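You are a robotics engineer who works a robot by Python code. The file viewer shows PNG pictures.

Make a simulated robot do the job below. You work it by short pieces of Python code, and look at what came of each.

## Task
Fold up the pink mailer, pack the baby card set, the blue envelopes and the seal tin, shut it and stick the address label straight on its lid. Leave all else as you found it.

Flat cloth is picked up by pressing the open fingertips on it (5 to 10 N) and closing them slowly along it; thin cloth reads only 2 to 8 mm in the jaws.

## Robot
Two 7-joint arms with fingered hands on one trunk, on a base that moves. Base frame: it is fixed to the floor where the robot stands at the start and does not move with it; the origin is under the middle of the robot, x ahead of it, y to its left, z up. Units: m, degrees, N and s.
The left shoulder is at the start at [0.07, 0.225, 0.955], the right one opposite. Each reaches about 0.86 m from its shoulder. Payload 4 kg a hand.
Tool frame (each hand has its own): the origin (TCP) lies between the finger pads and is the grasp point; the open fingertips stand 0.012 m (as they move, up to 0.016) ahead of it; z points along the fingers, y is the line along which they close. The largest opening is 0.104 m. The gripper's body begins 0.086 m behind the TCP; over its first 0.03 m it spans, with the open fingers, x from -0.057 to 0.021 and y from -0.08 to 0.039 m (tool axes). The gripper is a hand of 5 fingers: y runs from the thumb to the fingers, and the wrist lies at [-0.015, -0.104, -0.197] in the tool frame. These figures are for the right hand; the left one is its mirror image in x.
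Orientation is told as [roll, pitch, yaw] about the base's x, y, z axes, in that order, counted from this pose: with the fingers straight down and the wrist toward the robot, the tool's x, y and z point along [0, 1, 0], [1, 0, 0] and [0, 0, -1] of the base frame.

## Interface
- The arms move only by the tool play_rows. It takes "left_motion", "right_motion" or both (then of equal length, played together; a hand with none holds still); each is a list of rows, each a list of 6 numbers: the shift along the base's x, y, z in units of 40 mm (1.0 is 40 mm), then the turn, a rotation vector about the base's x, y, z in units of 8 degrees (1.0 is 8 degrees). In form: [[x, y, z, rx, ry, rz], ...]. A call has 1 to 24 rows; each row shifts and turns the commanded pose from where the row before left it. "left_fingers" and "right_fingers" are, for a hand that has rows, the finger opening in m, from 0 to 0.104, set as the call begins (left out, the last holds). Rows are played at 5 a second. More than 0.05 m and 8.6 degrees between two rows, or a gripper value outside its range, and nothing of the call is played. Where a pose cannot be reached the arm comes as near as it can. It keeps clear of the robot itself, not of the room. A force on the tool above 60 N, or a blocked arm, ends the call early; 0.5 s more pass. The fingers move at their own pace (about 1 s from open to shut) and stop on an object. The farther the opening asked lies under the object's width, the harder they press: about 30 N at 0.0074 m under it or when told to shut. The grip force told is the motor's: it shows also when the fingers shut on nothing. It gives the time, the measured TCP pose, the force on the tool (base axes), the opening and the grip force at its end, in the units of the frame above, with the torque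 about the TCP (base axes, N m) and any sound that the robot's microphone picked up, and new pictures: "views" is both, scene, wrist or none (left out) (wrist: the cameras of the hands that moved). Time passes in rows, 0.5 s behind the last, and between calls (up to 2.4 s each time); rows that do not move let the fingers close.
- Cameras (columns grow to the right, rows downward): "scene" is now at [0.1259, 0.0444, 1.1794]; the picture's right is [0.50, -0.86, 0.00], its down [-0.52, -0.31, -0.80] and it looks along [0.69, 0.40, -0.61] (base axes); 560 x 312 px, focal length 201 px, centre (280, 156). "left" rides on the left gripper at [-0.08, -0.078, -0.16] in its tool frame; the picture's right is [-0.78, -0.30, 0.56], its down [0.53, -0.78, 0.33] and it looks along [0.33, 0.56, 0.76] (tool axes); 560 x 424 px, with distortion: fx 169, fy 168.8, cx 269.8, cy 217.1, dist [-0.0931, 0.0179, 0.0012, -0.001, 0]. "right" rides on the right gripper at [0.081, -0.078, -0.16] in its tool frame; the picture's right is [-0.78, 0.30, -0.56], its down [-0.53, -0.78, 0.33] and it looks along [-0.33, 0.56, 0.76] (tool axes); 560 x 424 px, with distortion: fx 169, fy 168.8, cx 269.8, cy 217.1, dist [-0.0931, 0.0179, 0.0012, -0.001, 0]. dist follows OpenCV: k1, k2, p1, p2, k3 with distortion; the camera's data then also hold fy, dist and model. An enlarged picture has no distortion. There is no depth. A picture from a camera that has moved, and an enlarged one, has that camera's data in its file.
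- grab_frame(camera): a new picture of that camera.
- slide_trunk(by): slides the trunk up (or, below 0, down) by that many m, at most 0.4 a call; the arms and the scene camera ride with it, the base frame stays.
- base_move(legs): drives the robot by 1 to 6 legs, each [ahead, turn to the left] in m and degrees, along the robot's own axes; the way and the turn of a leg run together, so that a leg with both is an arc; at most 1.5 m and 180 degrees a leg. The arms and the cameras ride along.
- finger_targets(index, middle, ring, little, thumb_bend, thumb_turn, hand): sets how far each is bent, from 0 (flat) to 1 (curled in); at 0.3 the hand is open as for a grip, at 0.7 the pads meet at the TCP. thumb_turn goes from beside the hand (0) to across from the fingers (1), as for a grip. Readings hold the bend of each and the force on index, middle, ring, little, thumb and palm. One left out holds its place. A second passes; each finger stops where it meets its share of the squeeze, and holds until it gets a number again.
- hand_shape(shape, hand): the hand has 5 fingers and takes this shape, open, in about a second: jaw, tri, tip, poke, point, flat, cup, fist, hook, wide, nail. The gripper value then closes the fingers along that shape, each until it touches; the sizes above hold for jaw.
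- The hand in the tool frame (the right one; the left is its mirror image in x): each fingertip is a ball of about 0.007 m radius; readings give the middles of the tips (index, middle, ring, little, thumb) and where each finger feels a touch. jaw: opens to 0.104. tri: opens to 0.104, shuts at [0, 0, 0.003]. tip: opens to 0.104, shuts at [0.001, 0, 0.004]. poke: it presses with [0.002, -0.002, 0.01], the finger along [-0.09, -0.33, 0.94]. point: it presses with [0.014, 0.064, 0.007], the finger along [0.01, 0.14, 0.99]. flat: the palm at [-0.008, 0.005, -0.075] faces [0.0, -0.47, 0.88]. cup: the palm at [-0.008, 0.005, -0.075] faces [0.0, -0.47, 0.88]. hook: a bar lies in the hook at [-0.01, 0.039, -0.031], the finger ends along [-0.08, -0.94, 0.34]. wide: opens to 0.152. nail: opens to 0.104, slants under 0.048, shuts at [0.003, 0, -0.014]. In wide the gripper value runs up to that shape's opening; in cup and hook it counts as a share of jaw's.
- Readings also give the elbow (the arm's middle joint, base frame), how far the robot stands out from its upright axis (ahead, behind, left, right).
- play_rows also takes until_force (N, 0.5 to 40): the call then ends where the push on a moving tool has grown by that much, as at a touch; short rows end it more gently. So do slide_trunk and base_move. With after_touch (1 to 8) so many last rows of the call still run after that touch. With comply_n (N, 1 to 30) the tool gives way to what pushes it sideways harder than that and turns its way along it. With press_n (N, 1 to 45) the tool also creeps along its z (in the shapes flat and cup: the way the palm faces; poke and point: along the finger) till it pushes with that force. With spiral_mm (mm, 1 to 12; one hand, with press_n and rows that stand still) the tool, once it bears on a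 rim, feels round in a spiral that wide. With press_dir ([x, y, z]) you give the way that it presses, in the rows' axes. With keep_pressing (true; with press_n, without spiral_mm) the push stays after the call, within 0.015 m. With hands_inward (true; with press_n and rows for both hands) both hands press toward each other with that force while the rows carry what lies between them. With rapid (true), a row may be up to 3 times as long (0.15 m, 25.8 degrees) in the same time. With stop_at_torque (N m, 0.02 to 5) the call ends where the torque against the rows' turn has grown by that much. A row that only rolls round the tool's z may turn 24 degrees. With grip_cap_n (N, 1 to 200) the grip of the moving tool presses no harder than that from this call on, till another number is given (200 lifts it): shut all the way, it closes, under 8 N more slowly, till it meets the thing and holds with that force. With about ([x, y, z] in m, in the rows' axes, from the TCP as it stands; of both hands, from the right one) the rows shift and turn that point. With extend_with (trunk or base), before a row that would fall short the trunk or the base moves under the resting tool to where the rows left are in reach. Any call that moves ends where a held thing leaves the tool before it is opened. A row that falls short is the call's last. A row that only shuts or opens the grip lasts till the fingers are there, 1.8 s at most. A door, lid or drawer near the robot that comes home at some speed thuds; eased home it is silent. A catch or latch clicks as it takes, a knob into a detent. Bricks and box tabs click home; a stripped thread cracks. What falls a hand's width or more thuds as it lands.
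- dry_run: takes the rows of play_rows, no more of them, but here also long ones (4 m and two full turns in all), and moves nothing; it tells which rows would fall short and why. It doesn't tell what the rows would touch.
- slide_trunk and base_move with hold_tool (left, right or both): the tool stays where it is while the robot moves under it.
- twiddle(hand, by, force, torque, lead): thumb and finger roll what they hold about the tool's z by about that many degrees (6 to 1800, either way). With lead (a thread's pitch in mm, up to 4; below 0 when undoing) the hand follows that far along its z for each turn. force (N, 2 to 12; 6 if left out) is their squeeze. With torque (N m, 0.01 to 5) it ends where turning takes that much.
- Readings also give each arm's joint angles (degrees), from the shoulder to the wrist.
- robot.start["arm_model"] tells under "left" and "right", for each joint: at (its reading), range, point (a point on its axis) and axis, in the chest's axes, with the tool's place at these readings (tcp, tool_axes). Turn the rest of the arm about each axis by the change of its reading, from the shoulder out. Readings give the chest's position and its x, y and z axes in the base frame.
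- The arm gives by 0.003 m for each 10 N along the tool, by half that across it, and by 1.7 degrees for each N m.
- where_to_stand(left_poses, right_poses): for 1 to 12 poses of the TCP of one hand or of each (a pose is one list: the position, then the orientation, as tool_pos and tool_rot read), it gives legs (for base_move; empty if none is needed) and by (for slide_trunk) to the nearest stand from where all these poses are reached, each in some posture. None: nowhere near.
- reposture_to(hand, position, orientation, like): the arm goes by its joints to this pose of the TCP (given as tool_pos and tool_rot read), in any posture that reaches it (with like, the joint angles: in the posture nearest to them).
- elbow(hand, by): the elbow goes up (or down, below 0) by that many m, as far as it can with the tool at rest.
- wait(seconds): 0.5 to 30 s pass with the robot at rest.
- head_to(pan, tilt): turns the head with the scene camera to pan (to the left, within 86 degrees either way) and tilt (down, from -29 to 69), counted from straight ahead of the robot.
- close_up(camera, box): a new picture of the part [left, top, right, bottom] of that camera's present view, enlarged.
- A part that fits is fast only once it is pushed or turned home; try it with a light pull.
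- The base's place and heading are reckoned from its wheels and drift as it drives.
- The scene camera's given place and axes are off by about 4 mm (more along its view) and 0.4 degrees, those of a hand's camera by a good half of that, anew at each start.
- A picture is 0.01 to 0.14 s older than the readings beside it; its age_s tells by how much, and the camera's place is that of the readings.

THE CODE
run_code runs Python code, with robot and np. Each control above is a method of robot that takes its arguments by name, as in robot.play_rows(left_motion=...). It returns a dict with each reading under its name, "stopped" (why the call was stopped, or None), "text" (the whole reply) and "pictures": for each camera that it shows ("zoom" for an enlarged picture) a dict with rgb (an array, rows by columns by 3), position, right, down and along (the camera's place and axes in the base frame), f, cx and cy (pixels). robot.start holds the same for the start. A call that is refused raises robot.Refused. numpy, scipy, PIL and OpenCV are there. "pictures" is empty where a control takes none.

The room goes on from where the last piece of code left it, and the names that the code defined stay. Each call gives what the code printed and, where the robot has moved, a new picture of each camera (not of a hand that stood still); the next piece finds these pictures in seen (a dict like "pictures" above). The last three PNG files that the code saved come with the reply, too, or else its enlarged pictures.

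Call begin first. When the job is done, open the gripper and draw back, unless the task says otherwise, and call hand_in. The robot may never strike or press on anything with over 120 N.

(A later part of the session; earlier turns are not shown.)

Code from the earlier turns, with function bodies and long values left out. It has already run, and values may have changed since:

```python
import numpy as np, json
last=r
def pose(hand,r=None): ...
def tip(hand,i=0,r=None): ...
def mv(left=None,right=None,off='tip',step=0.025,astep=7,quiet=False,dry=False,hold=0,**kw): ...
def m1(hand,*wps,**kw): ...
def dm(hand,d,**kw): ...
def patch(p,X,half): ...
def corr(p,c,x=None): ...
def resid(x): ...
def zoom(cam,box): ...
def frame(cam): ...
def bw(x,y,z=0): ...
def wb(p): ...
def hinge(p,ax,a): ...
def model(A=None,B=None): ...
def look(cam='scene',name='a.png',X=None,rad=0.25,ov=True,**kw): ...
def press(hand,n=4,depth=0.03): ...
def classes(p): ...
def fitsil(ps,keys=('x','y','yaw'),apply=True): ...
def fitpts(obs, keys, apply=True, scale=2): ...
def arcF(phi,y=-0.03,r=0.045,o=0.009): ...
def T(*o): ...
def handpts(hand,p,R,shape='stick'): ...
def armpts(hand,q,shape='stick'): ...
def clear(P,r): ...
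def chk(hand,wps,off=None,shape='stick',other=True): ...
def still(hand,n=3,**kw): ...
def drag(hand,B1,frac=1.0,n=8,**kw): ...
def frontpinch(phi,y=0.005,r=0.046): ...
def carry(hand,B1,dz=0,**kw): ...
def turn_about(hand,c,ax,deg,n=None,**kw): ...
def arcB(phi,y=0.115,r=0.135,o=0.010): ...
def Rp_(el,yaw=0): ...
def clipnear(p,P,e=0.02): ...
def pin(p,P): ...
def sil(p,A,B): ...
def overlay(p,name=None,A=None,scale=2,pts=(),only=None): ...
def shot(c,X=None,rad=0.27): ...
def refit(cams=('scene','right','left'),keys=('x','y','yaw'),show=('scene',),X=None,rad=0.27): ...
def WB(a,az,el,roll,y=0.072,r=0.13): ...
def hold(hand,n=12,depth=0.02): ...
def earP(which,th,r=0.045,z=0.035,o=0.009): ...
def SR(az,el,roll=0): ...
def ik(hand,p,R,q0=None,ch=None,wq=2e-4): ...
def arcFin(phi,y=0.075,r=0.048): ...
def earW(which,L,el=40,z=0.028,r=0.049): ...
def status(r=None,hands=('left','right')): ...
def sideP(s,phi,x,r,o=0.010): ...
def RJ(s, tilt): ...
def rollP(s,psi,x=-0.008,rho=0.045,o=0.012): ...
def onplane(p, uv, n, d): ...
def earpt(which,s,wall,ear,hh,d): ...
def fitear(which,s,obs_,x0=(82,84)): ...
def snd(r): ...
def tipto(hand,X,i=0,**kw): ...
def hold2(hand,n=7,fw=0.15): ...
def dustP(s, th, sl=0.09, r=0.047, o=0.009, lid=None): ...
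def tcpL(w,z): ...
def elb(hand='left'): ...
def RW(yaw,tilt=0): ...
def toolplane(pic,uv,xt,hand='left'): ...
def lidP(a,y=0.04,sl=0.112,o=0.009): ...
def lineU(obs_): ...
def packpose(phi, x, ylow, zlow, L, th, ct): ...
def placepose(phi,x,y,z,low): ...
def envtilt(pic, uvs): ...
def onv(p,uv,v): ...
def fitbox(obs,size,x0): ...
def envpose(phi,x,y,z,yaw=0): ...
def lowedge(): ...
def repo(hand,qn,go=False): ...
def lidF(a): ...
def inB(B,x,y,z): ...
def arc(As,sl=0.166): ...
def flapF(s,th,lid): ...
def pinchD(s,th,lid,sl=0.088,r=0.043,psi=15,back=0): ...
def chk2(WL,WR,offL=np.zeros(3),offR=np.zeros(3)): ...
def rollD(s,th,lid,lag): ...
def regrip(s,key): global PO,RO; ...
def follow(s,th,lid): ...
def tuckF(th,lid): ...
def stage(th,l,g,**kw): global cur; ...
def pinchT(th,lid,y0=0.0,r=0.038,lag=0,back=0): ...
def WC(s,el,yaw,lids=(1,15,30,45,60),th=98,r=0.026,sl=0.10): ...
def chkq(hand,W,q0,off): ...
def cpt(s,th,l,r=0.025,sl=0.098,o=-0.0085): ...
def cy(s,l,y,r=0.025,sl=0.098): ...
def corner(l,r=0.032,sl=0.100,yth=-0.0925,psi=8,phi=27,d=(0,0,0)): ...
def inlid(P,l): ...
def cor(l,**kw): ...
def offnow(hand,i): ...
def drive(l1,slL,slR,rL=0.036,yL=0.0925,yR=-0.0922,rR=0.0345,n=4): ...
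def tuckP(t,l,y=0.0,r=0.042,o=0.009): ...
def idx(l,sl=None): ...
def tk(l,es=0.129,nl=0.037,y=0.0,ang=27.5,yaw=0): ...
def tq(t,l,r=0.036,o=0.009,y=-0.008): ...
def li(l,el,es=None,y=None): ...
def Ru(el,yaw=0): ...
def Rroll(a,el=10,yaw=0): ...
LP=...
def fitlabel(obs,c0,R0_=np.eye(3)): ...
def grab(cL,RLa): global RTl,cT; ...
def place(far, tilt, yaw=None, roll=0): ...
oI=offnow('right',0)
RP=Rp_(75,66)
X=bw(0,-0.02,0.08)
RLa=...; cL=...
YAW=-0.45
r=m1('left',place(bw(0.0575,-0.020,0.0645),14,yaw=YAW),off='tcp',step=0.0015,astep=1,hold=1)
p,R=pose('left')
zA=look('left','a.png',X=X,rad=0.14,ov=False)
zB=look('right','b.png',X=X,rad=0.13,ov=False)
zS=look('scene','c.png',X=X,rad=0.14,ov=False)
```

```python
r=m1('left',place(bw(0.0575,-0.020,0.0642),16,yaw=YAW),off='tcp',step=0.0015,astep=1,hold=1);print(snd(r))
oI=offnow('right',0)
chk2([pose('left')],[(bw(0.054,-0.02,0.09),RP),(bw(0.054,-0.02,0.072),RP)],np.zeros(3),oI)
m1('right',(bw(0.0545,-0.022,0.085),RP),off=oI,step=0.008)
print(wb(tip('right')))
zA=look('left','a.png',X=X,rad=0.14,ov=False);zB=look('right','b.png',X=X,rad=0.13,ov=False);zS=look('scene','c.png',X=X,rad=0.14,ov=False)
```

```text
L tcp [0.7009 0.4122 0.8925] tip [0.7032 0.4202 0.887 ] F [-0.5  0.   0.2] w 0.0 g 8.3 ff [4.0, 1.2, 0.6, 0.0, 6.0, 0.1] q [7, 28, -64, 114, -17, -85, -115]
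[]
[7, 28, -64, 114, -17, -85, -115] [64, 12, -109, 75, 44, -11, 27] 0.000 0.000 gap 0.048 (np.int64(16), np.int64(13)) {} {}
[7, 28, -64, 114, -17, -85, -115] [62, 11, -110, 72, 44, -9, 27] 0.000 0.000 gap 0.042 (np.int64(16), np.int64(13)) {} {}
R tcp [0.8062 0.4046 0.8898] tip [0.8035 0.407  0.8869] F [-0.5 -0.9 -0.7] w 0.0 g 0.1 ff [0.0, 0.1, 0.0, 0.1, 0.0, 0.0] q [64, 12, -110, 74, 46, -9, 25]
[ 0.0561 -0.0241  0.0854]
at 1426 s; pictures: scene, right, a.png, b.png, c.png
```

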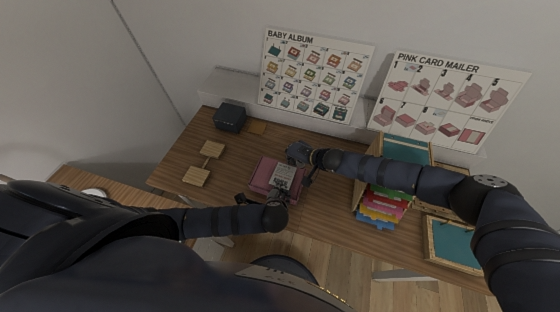

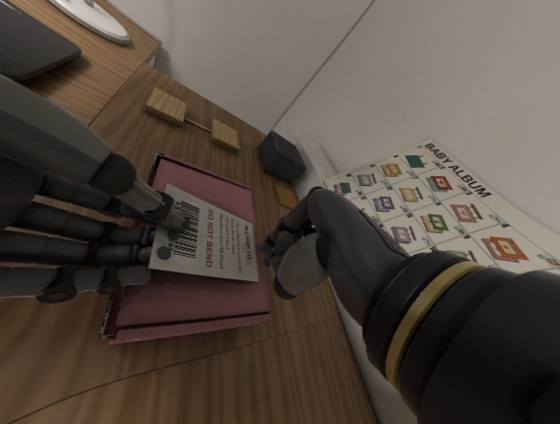

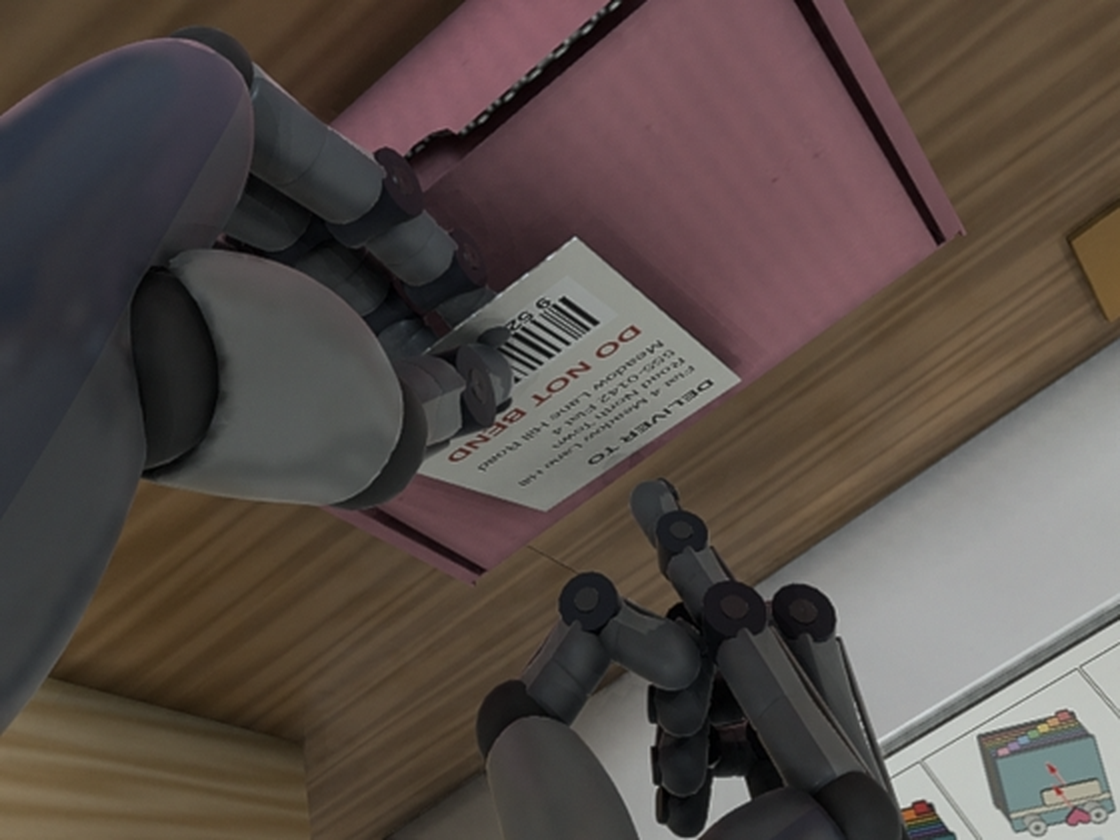

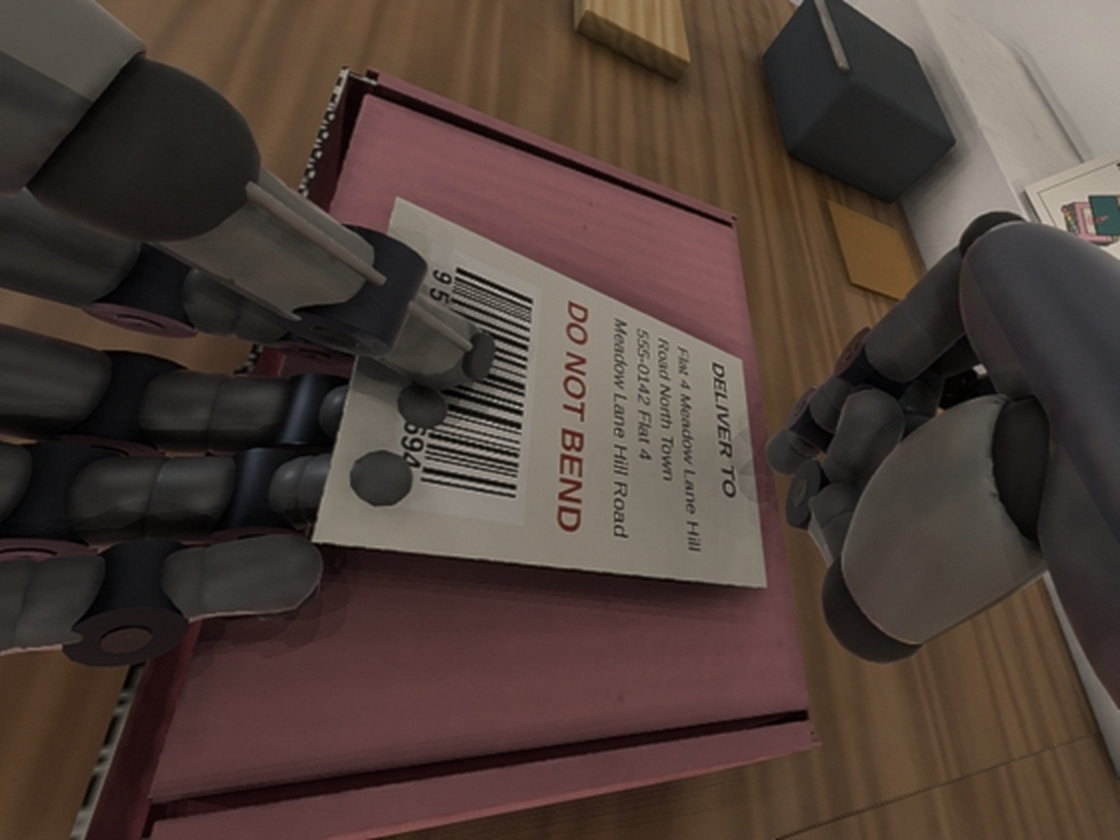

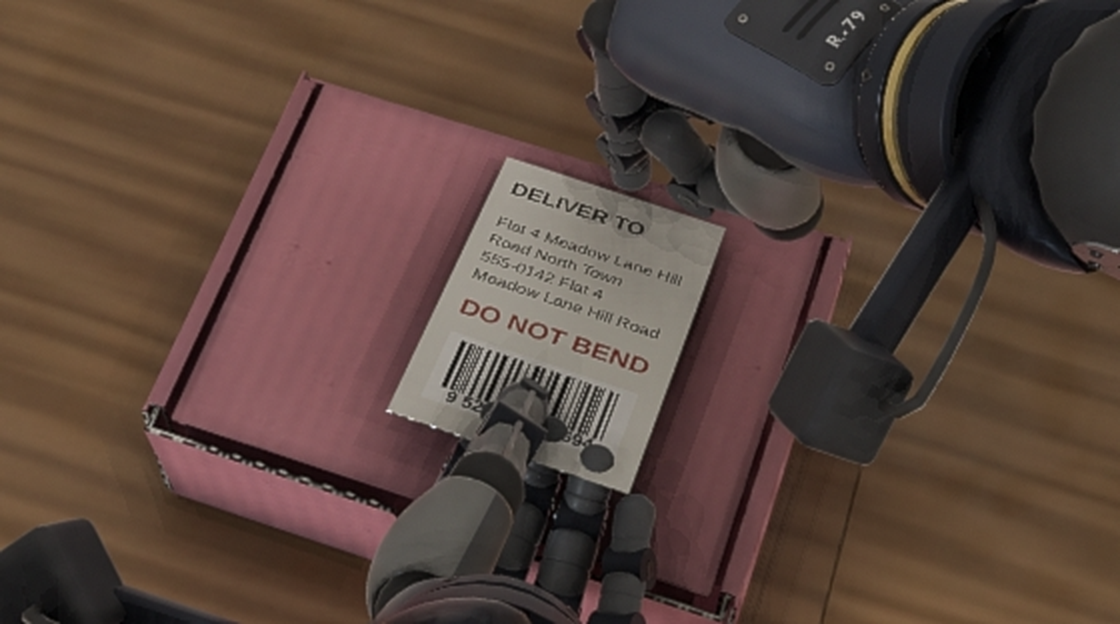

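```python
cL,RLa=fitlabel([(zA,{'FL':(575,237),'BL':(741,380),'BR':(547,511)}),(zB,{'FR':(311,542),'BR':(767,587),'BL':(742,359),'FL':(396,198)}),(zS,{'FL':(386,411),'FR':(630,492),'BR':(726,228),'BL':(507,157)})],X)
print({n:wb(cL+RLa@v).round(4) for n,v in LP.items()})
for n,o in (('BL',((zS,324,85),(zB,733,227),(zA,941,246))),('BR',((zS,823,237),(zB,807,710),(zA,486,570))),('FL',((zS,171,419),(zB,364,96))),('FR',((zS,711,595),(zB,151,798)))):
    v,e=T(*o);print(n,wb(v).round(4),e)
```

```text
centre [0.7508 0.4124 0.8797] box [ 0.0034 -0.0192  0.0782] ypr [-0.1 13.7  2.6] res mm [-1.4 -0.4 -0.4 -0.3 -0.8 -0.9  0.1 -0.8  0.3 -0.3  0.3 -0.3  0.1 -0.6
  1.  -0.6 -0.2  0.1  0.  -0.6  0.4 -0.7]
{'FL': array([-0.0519,  0.0184,  0.0934]), 'FR': array([-0.0521, -0.0576,  0.09  ]), 'BR': array([ 0.0587, -0.0567,  0.063 ]), 'BL': array([0.0589, 0.0192, 0.0664])}
BL [0.0665 0.0886 0.0632] [0.0005, 0.0007, 0.0012]
BR [ 0.0652 -0.0882  0.0641] [0.0005, 0.0007, 0.0007]
FL [-0.0629  0.0895  0.057 ] [0.0003, 0.0003]
FR [-0.0623 -0.0879  0.0578] [0.0002, 0.0002]
at 1426 s; pictures: none, as the robot has not moved
```

```python
oI=offnow('right',0)
r=m1('right',(bw(0.0545,-0.020,0.068),RP),off=oI,step=0.0015,until_force=1.2);print(snd(r),wb(tip('right')),last.get('right_touch'))
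r=still('right',3);status(hands=['left'])
zA=look('left','a.png',X=X,rad=0.14,ov=False);zB=look('right','b.png',X=X,rad=0.13,ov=False)
```

```text
R tcp [0.8039 0.4112 0.8762] tip [0.8036 0.4131 0.8731] F [ 0.  -0.2 -0.2] w 0.0 g 0.1 ff [0.4, 0.0, 0.0, 0.1, 0.0, 0.0] q [62, 10, -110, 71, 46, -8, 25]
  >> stopped in row 11 (right hand): the force on the tool changed by as much as was asked; the commanded pose now lies on the row's line, as far along as the tool got ["stopped in row 11 (right hand): the force on the tool changed by as much as was asked; the commanded pose now lies on the row's line, as far along as the tool got"]
[] [ 0.0561 -0.018   0.0716] None
R tcp [0.8041 0.4111 0.876 ] tip [0.8008 0.4109 0.8739] F [-0.1 -0.1  0. ] w 0.0 g 0.1 ff [0.2, 0.0, 0.0, 0.1, 0.0, 0.1] q [62, 10, -110, 71, 46, -8, 25]
L tcp [0.7011 0.4122 0.8928] tip [0.7034 0.4202 0.8873] F [ 0.1  0.1 -0.2] w 0.0 g 7.5 ff [4.6, 1.5, 0.6, 0.1, 6.5, 0.0] q [7, 28, -64, 114, -17, -85, -115]
at 1430 s; pictures: scene, right, a.png, b.png
```

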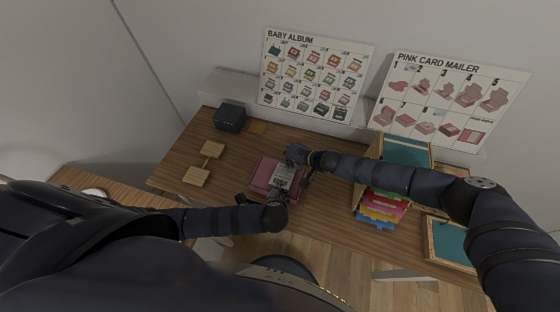

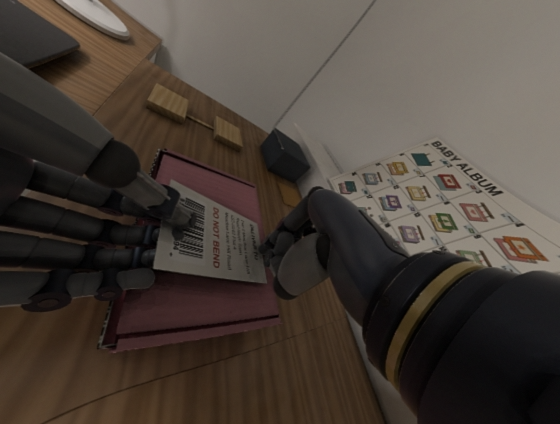

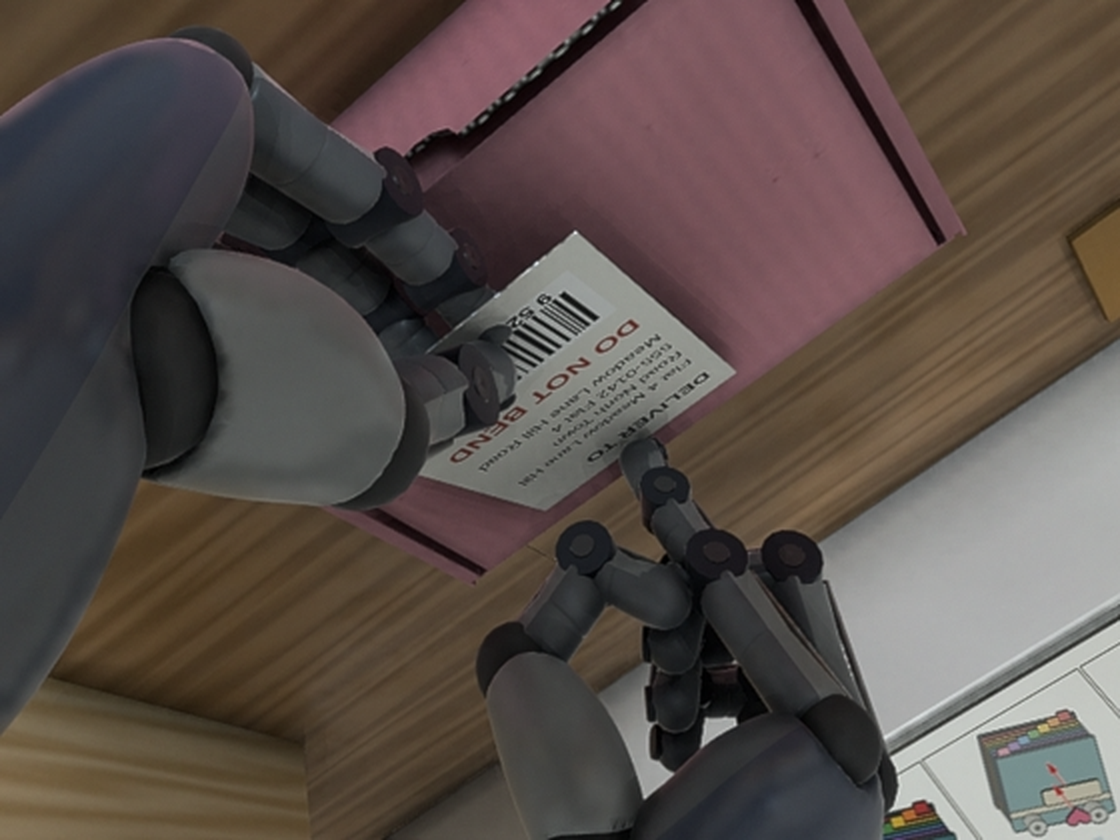

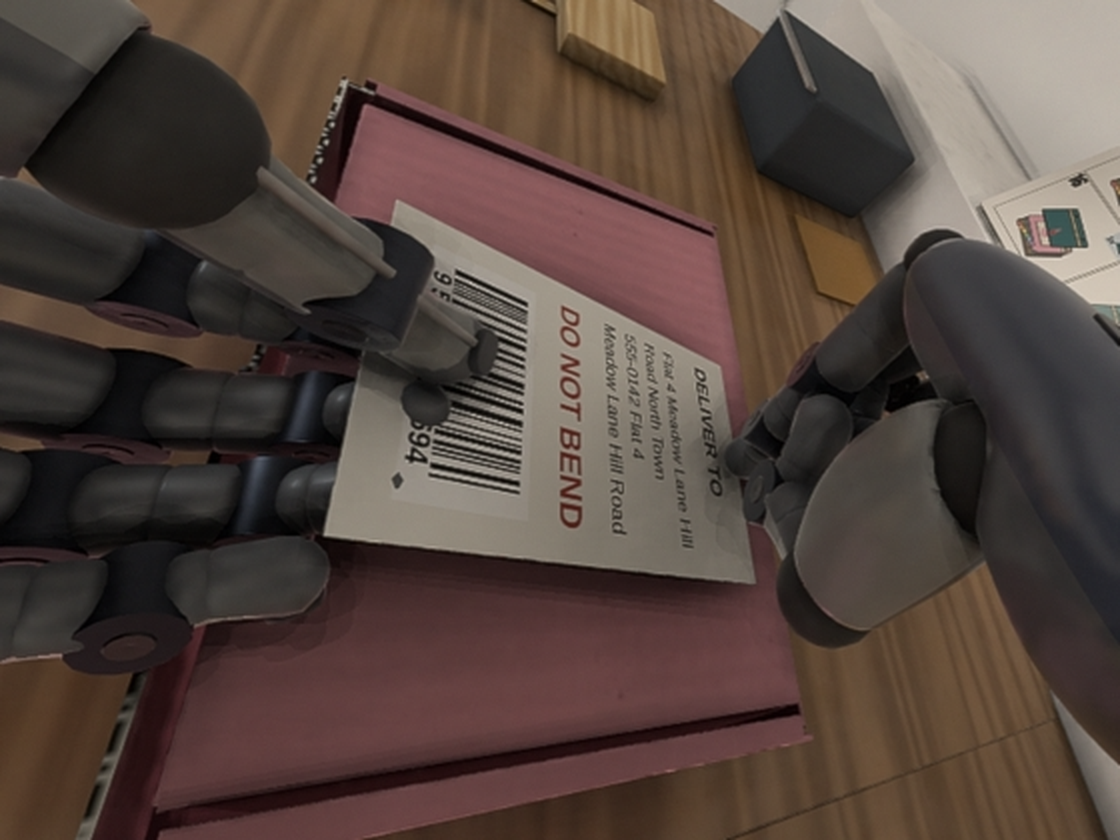

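```python
r=still('right',5,press_n=2.5,press_dir=[0,0,-1],keep_pressing=True);print(snd(r),wb(tip('right')),last.get('right_touch'))
r=dm('left',[0,0,0.004],step=0.001,left_fingers=0.012,hold=2);print(snd(r));status(hands=['right'])
zA=look('left','a.png',X=X,rad=0.14,ov=False);zB=look('right','b.png',X=X,rad=0.13,ov=False);zS=look('scene','c.png',X=X,rad=0.14,ov=False)
```

```text
R tcp [0.8046 0.4101 0.8758] tip [0.8039 0.4115 0.8732] F [ 0.5 -0.2  2.3] w 0.0 g 0.0 ff [3.5, 0.0, 0.0, 0.0, 0.0, 0.0] q [62, 10, -110, 71, 46, -8, 25]
[] [ 0.0564 -0.0196  0.0717] [[0.0055, 0.0029, 0.0114], None, None, None, None]
L tcp [0.7033 0.4122 0.8992] tip [0.7035 0.4204 0.8875] F [ 0.8 -0.5  5.5] w 0.0116 g 0.1 ff [0.0, 7.3, 0.0, 0.1, 0.0, 0.0] q [7, 28, -63, 115, -16, -86, -116]
[]
R tcp [0.8043 0.41   0.8754] tip [0.8036 0.4114 0.8728] F [ 0.2 -0.2  1.8] w 0.0 g 0.1 ff [1.3, 0.1, 0.0, 0.0, 0.1, 0.0] q [62, 10, -110, 71, 46, -8, 25]
at 1433 s; pictures: scene, left, a.png, b.png, c.png
```

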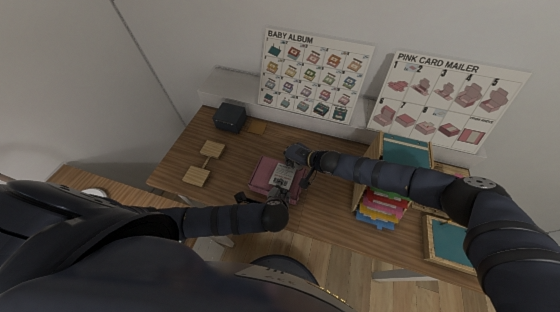

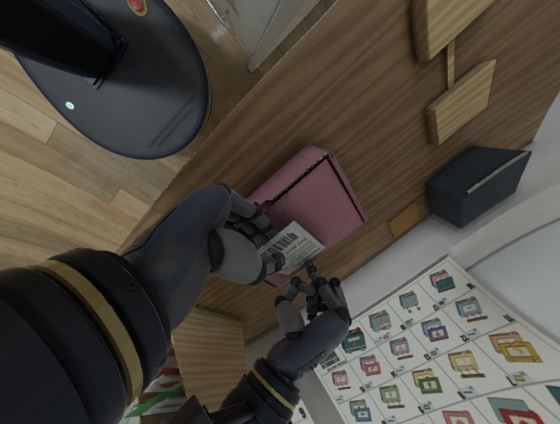

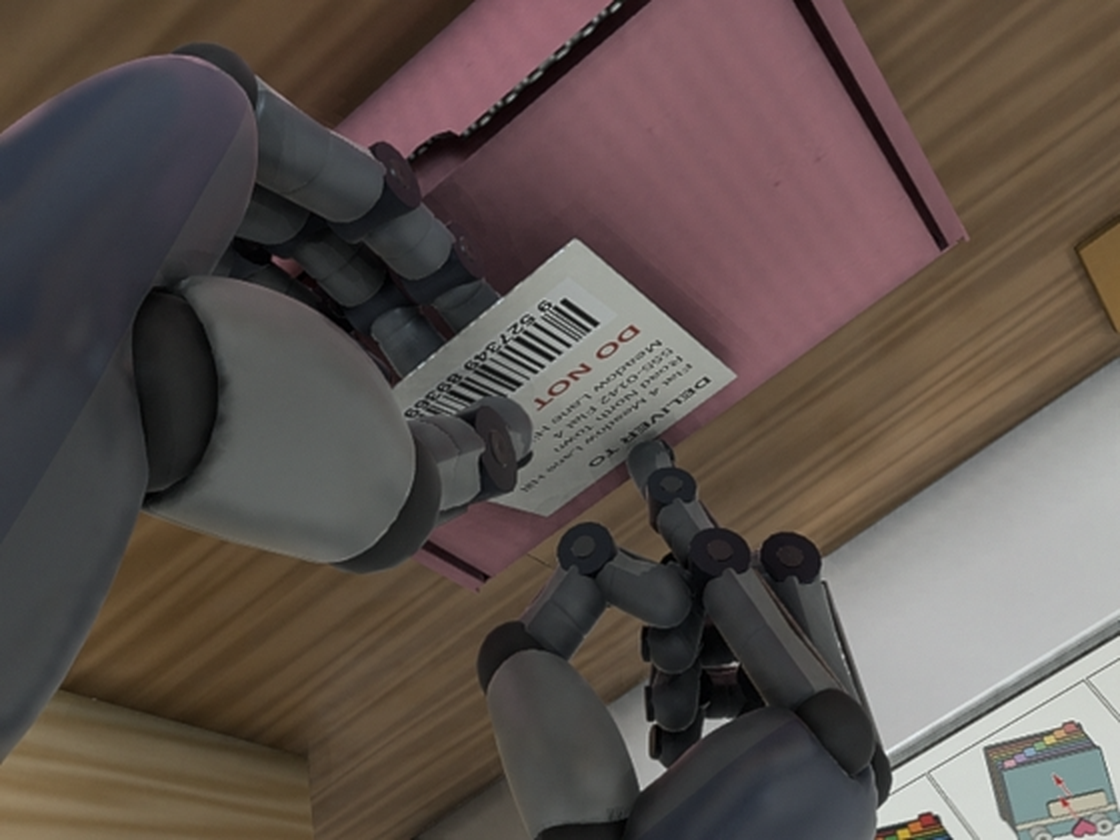

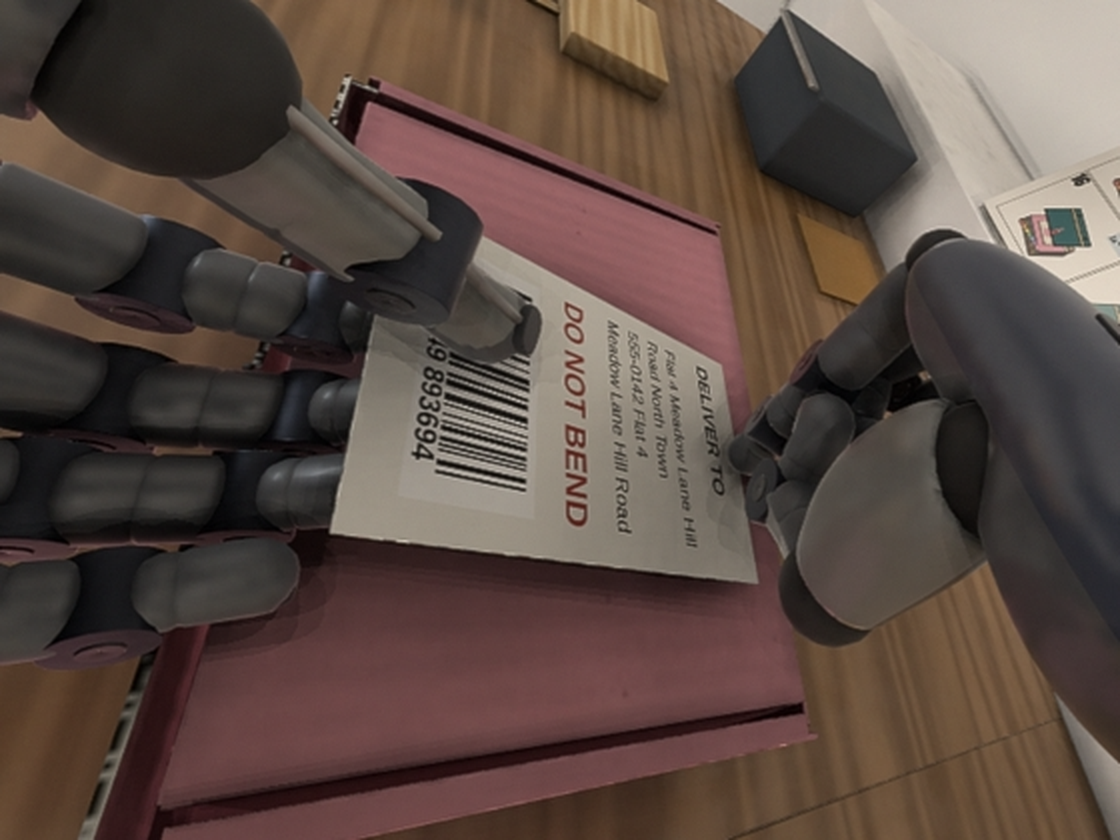

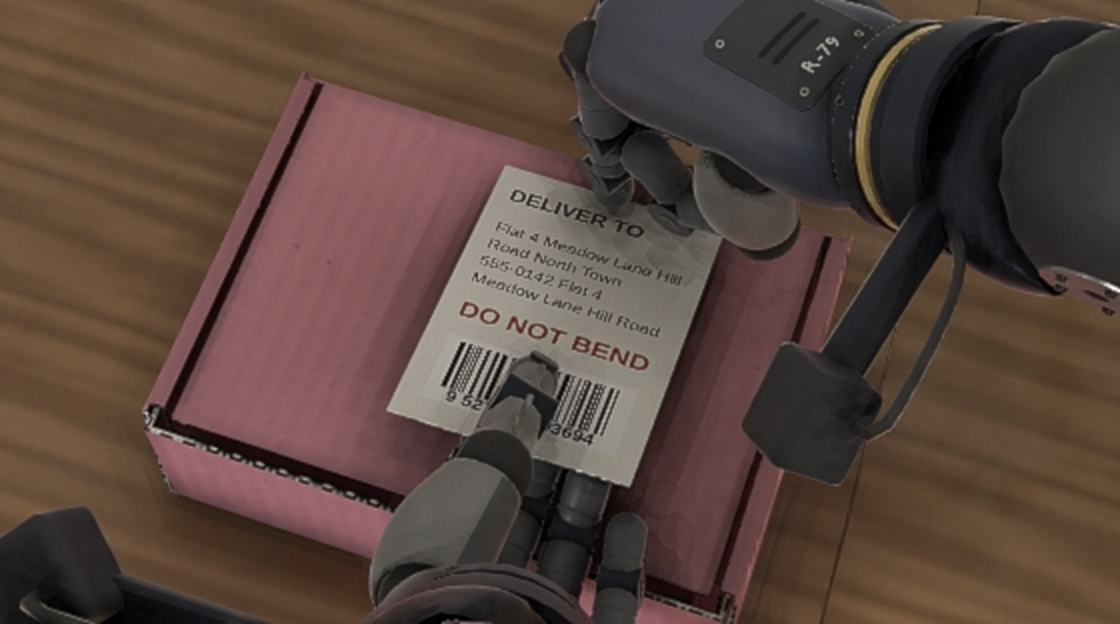

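```python
r=dm('left',[-0.0005,0,0.003],step=0.001,hold=1);status(hands=['right'])
r=dm('left',[-0.009,0,0.0],step=0.0015,until_force=2.5);status(hands=['right'])
zB=look('right','b.png',X=X,rad=0.13,ov=False);zS=look('scene','c.png',X=X,rad=0.14,ov=False)
```

```text
L tcp [0.702  0.4125 0.9014] tip [0.7022 0.4207 0.8897] F [0.  0.1 3. ] w 0.0118 g 0.1 ff [0.0, 2.5, 0.0, 0.1, 0.0, 0.0] q [7, 28, -63, 115, -16, -86, -116]
R tcp [0.8031 0.4084 0.8742] tip [0.8023 0.4099 0.8716] F [-0.3 -0.2  3. ] w 0.0 g 0.0 ff [3.1, 0.1, 0.1, 0.0, 0.1, 0.0] q [62, 10, -110, 71, 46, -8, 25]
L tcp [0.6933 0.4125 0.899 ] tip [0.6935 0.4207 0.8873] F [ 0.6  0.6 -0.7] w 0.0119 g 0.0 ff [0.0, 0.0, 0.1, 0.0, 0.1, 0.0] q [6, 29, -64, 116, -18, -87, -115]
R tcp [0.8035 0.4087 0.8744] tip [0.8027 0.4119 0.8722] F [-0.1  0.3  2.9] w 0.0 g 0.2 ff [3.2, 0.0, 0.0, 0.1, 0.0, 0.0] q [62, 10, -110, 71, 46, -8, 25]
at 1436 s; pictures: scene, left, b.png, c.png
```

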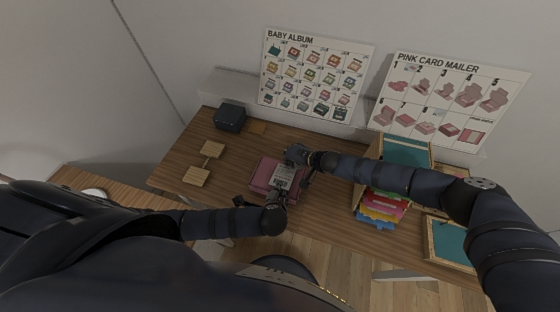

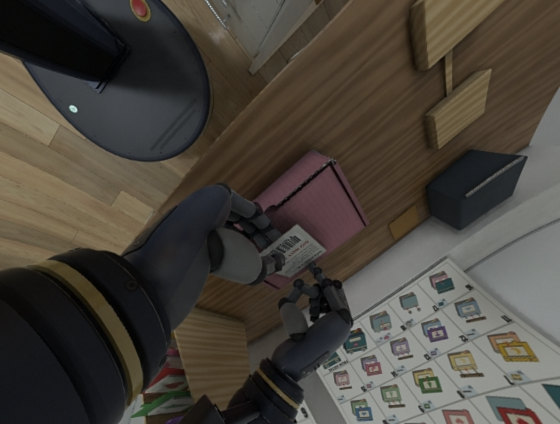

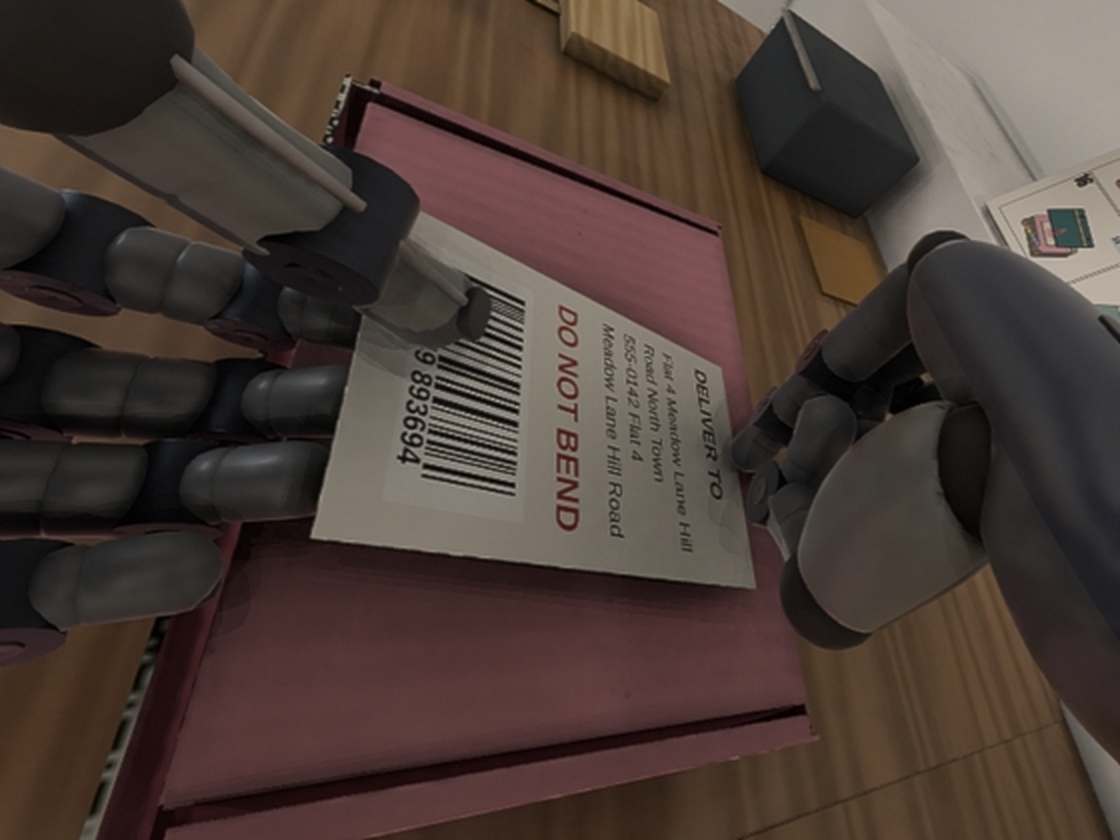

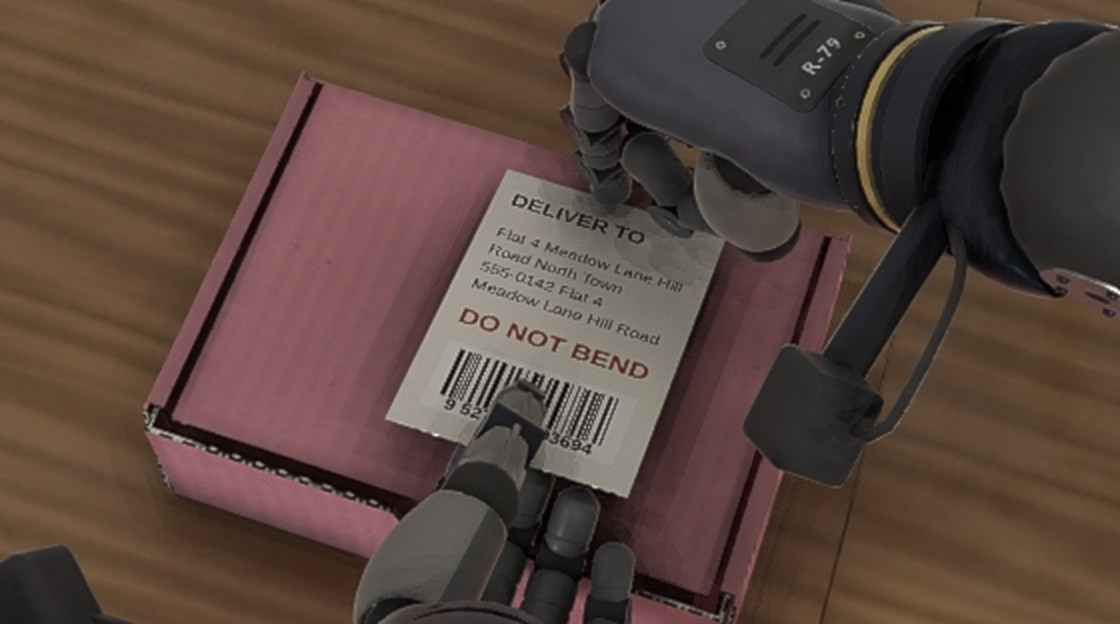

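```python
r=dm('left',[-0.016,0,-0.002],step=0.0012,until_force=2.5);print(snd(r));status(hands=['right'])
zA=look('left','a.png',X=X,rad=0.14,ov=False);zB=look('right','b.png',X=X,rad=0.13,ov=False);zS=look('scene','c.png',X=X,rad=0.14,ov=False)
```

```text
L tcp [0.677  0.4126 0.8984] tip [0.6772 0.4208 0.8867] F [-0.2 -0.6  0.8] w 0.0119 g 0.0 ff [0.0, 0.1, 0.0, 0.0, 0.0, 0.0] q [4, 29, -65, 117, -20, -87, -114]
[]
R tcp [0.8051 0.4114 0.8755] tip [0.7991 0.4064 0.8735] F [ 0.2 -0.4  3.2] w 0.0 g 0.0 ff [2.6, 0.0, 0.0, 0.0, 0.0, 0.0] q [62, 10, -110, 71, 46, -8, 25]
at 1439 s; pictures: scene, left, a.png, b.png, c.png
```

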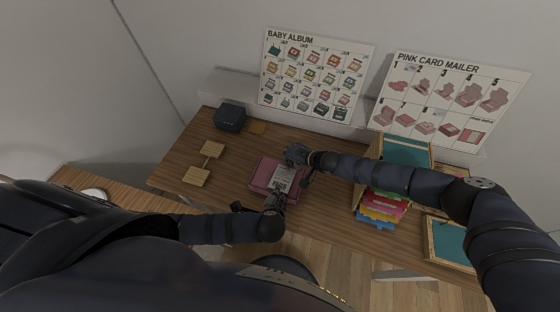

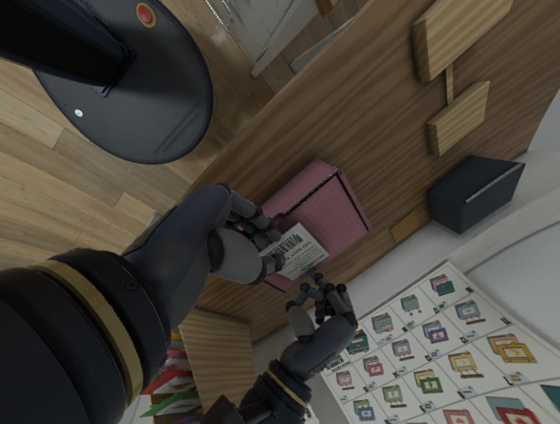

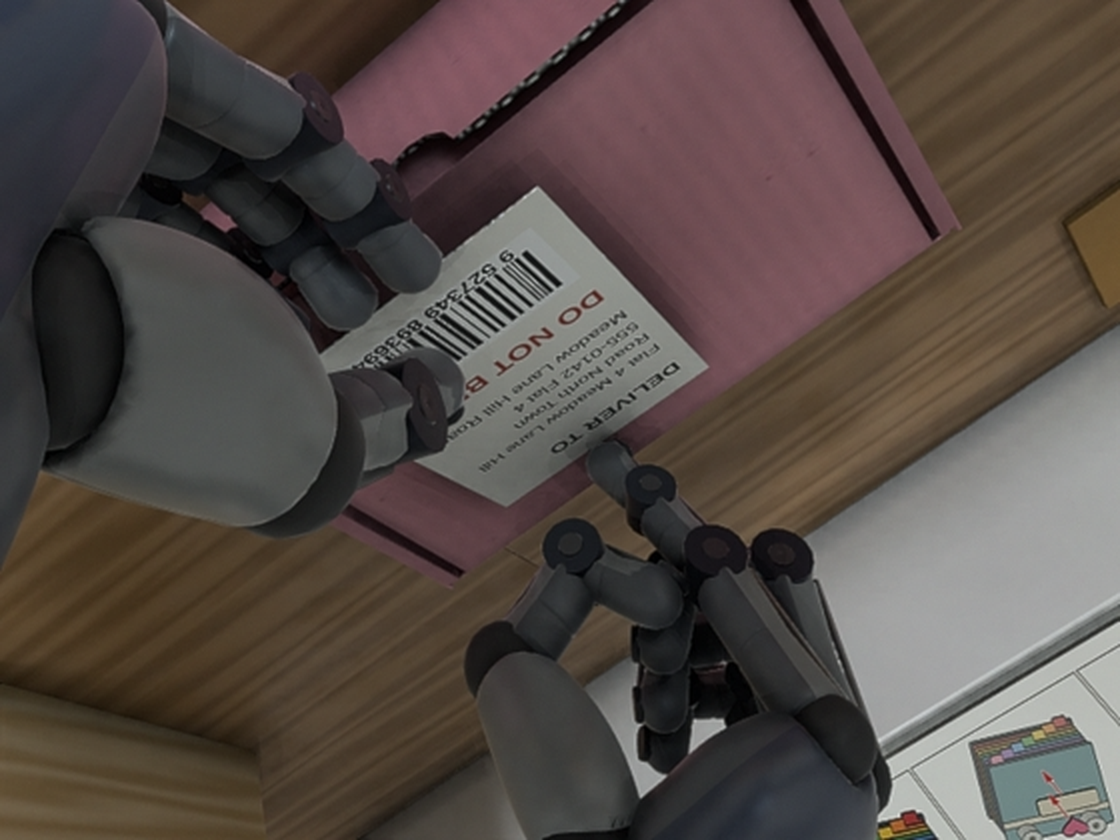

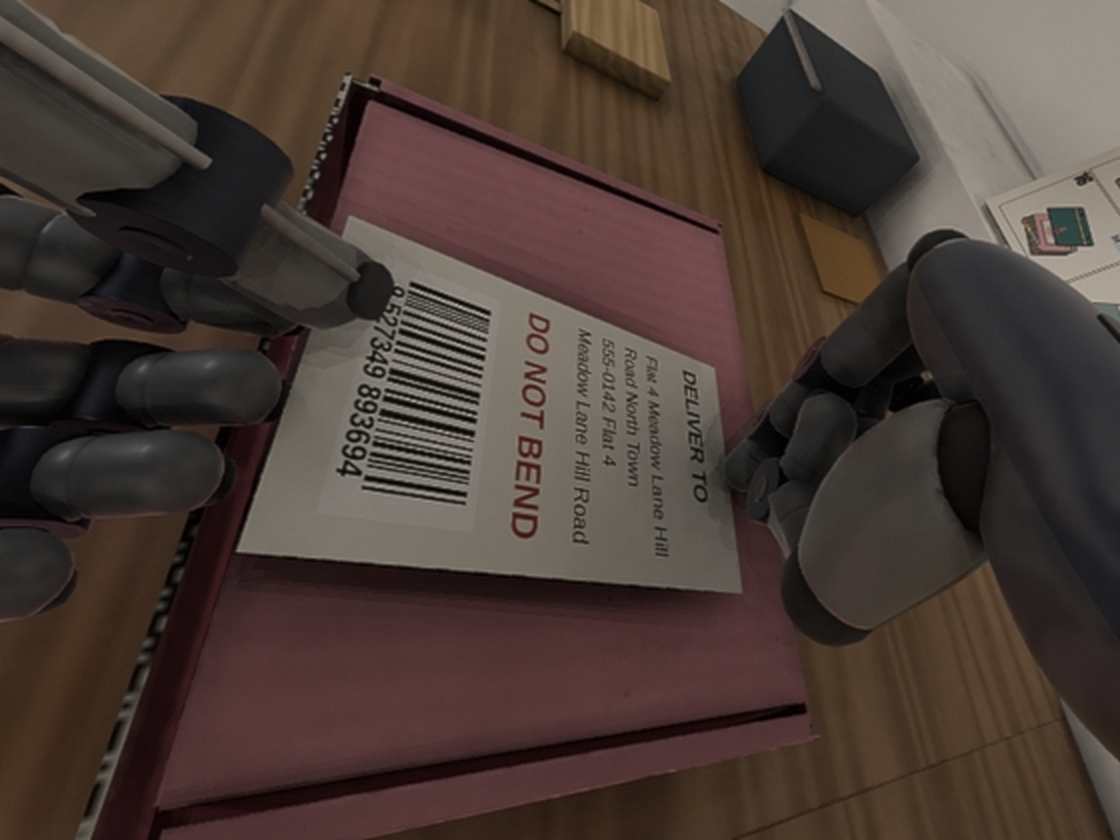

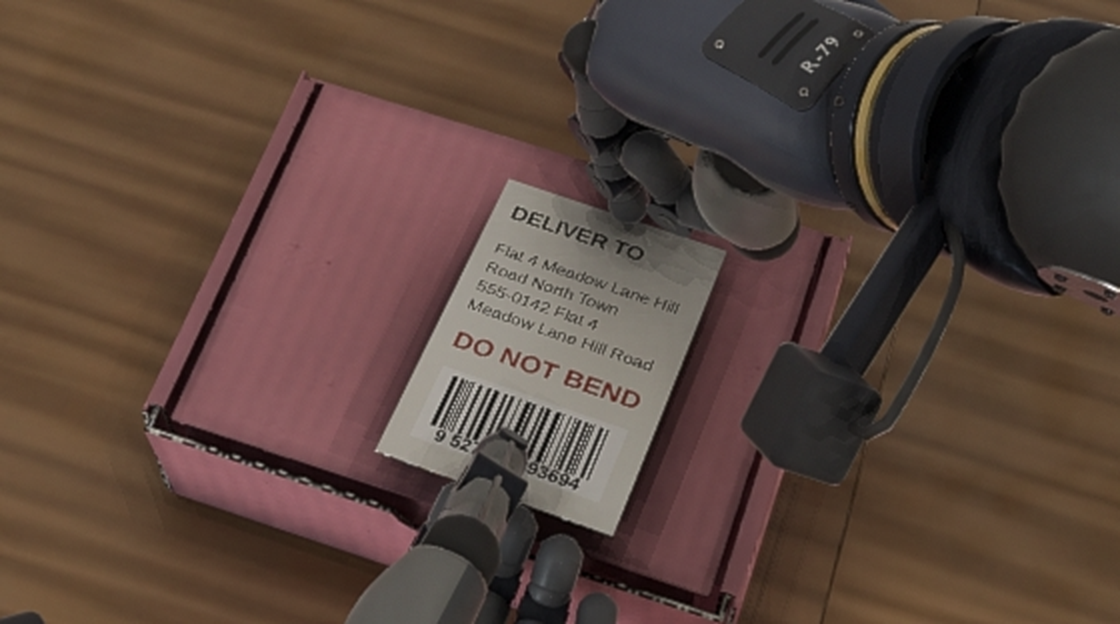

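```python
cL,RLa=fitlabel([(zA,{'FL':(538,186),'BL':(709,367),'BR':(505,507)}),(zB,{'FR':(235,552),'BR':(742,593),'BL':(714,368),'FL':(349,217)}),(zS,{'FL':(375,451),'FR':(615,535),'BR':(726,251),'BL':(508,180)})],X)
print({n:wb(cL+RLa@v).round(4) for n,v in LP.items()})
print([wb(tip('left',i)).round(4) for i in range(5)],wb(tip('right')))
p,R=pose('right');print(last.get('right_touch'),wb(p+R@np.array(last['right_touch'][0])) if last.get('right_touch') else None)
```

```text
centre [0.7434 0.4116 0.8734] box [-0.004  -0.02    0.0719] ypr [-2.2  8.6  0. ] res mm [-0.  -0.3  0.2 -0.8  1.2 -0.9 -1.5 -0.3 -0.9  0.3 -0.7  0.3 -1.   0.2
  1.2 -1.4 -0.1 -1.3  0.7 -1.4  1.  -1.7]
{'FL': array([-0.0593,  0.0196,  0.0804]), 'FR': array([-0.0615, -0.0564,  0.0803]), 'BR': array([ 0.0512, -0.0596,  0.0634]), 'BL': array([0.0534, 0.0163, 0.0634])}
[array([-0.0703, -0.0114,  0.0852]), array([-0.0715, -0.0281,  0.0813]), array([-0.0745, -0.0449,  0.0809]), array([-0.0873, -0.0599,  0.0794]), array([-0.0632, -0.0215,  0.1094])] [ 0.0517 -0.0247  0.072 ]
[[0.006, -0.0054, 0.008], None, None, None, None] [ 0.0509 -0.0201  0.0649]
at 1439 s; pictures: none, as the robot has not moved
```

```python
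pl,Rl_=pose('left');pr,Rr_=pose('right')
r=mv(left=[(pl+np.array([0.0065,0,-0.0005]),Rl_)],right=[(pr+np.array([0.0058,0.003,0.0002]),Rr_)],off='tcp',step=0.001,hold=1);print(snd(r))
print([wb(tip('left',i)).round(4) for i in range(3)],wb(tip('right')))
zA=look('left','a.png',X=X,rad=0.14,ov=False);zB=look('right','b.png',X=X,rad=0.13,ov=False);zS=look('scene','c.png',X=X,rad=0.14,ov=False)
```

```text
L tcp [0.683  0.4129 0.898 ] tip [0.6832 0.4212 0.8863] F [-0.4  0.3  1.2] w 0.0119 g 0.1 ff [0.0, 0.1, 0.0, 0.0, 0.1, 0.0] q [5, 29, -65, 117, -19, -87, -114]
R tcp [0.8098 0.4132 0.8751] tip [0.8054 0.4101 0.8724] F [-0.5 -1.5  3.3] w 0.0 g 0.1 ff [3.1, 0.0, 0.0, 0.0, 0.0, 0.0] q [64, 9, -112, 69, 48, -6, 25]
[]
[array([-0.0643, -0.011 ,  0.0848]), array([-0.0656, -0.0277,  0.0809]), array([-0.0685, -0.0445,  0.0805])] [ 0.058  -0.0209  0.0709]
at 1441 s; pictures: scene, right, left, a.png, b.png, c.png
```

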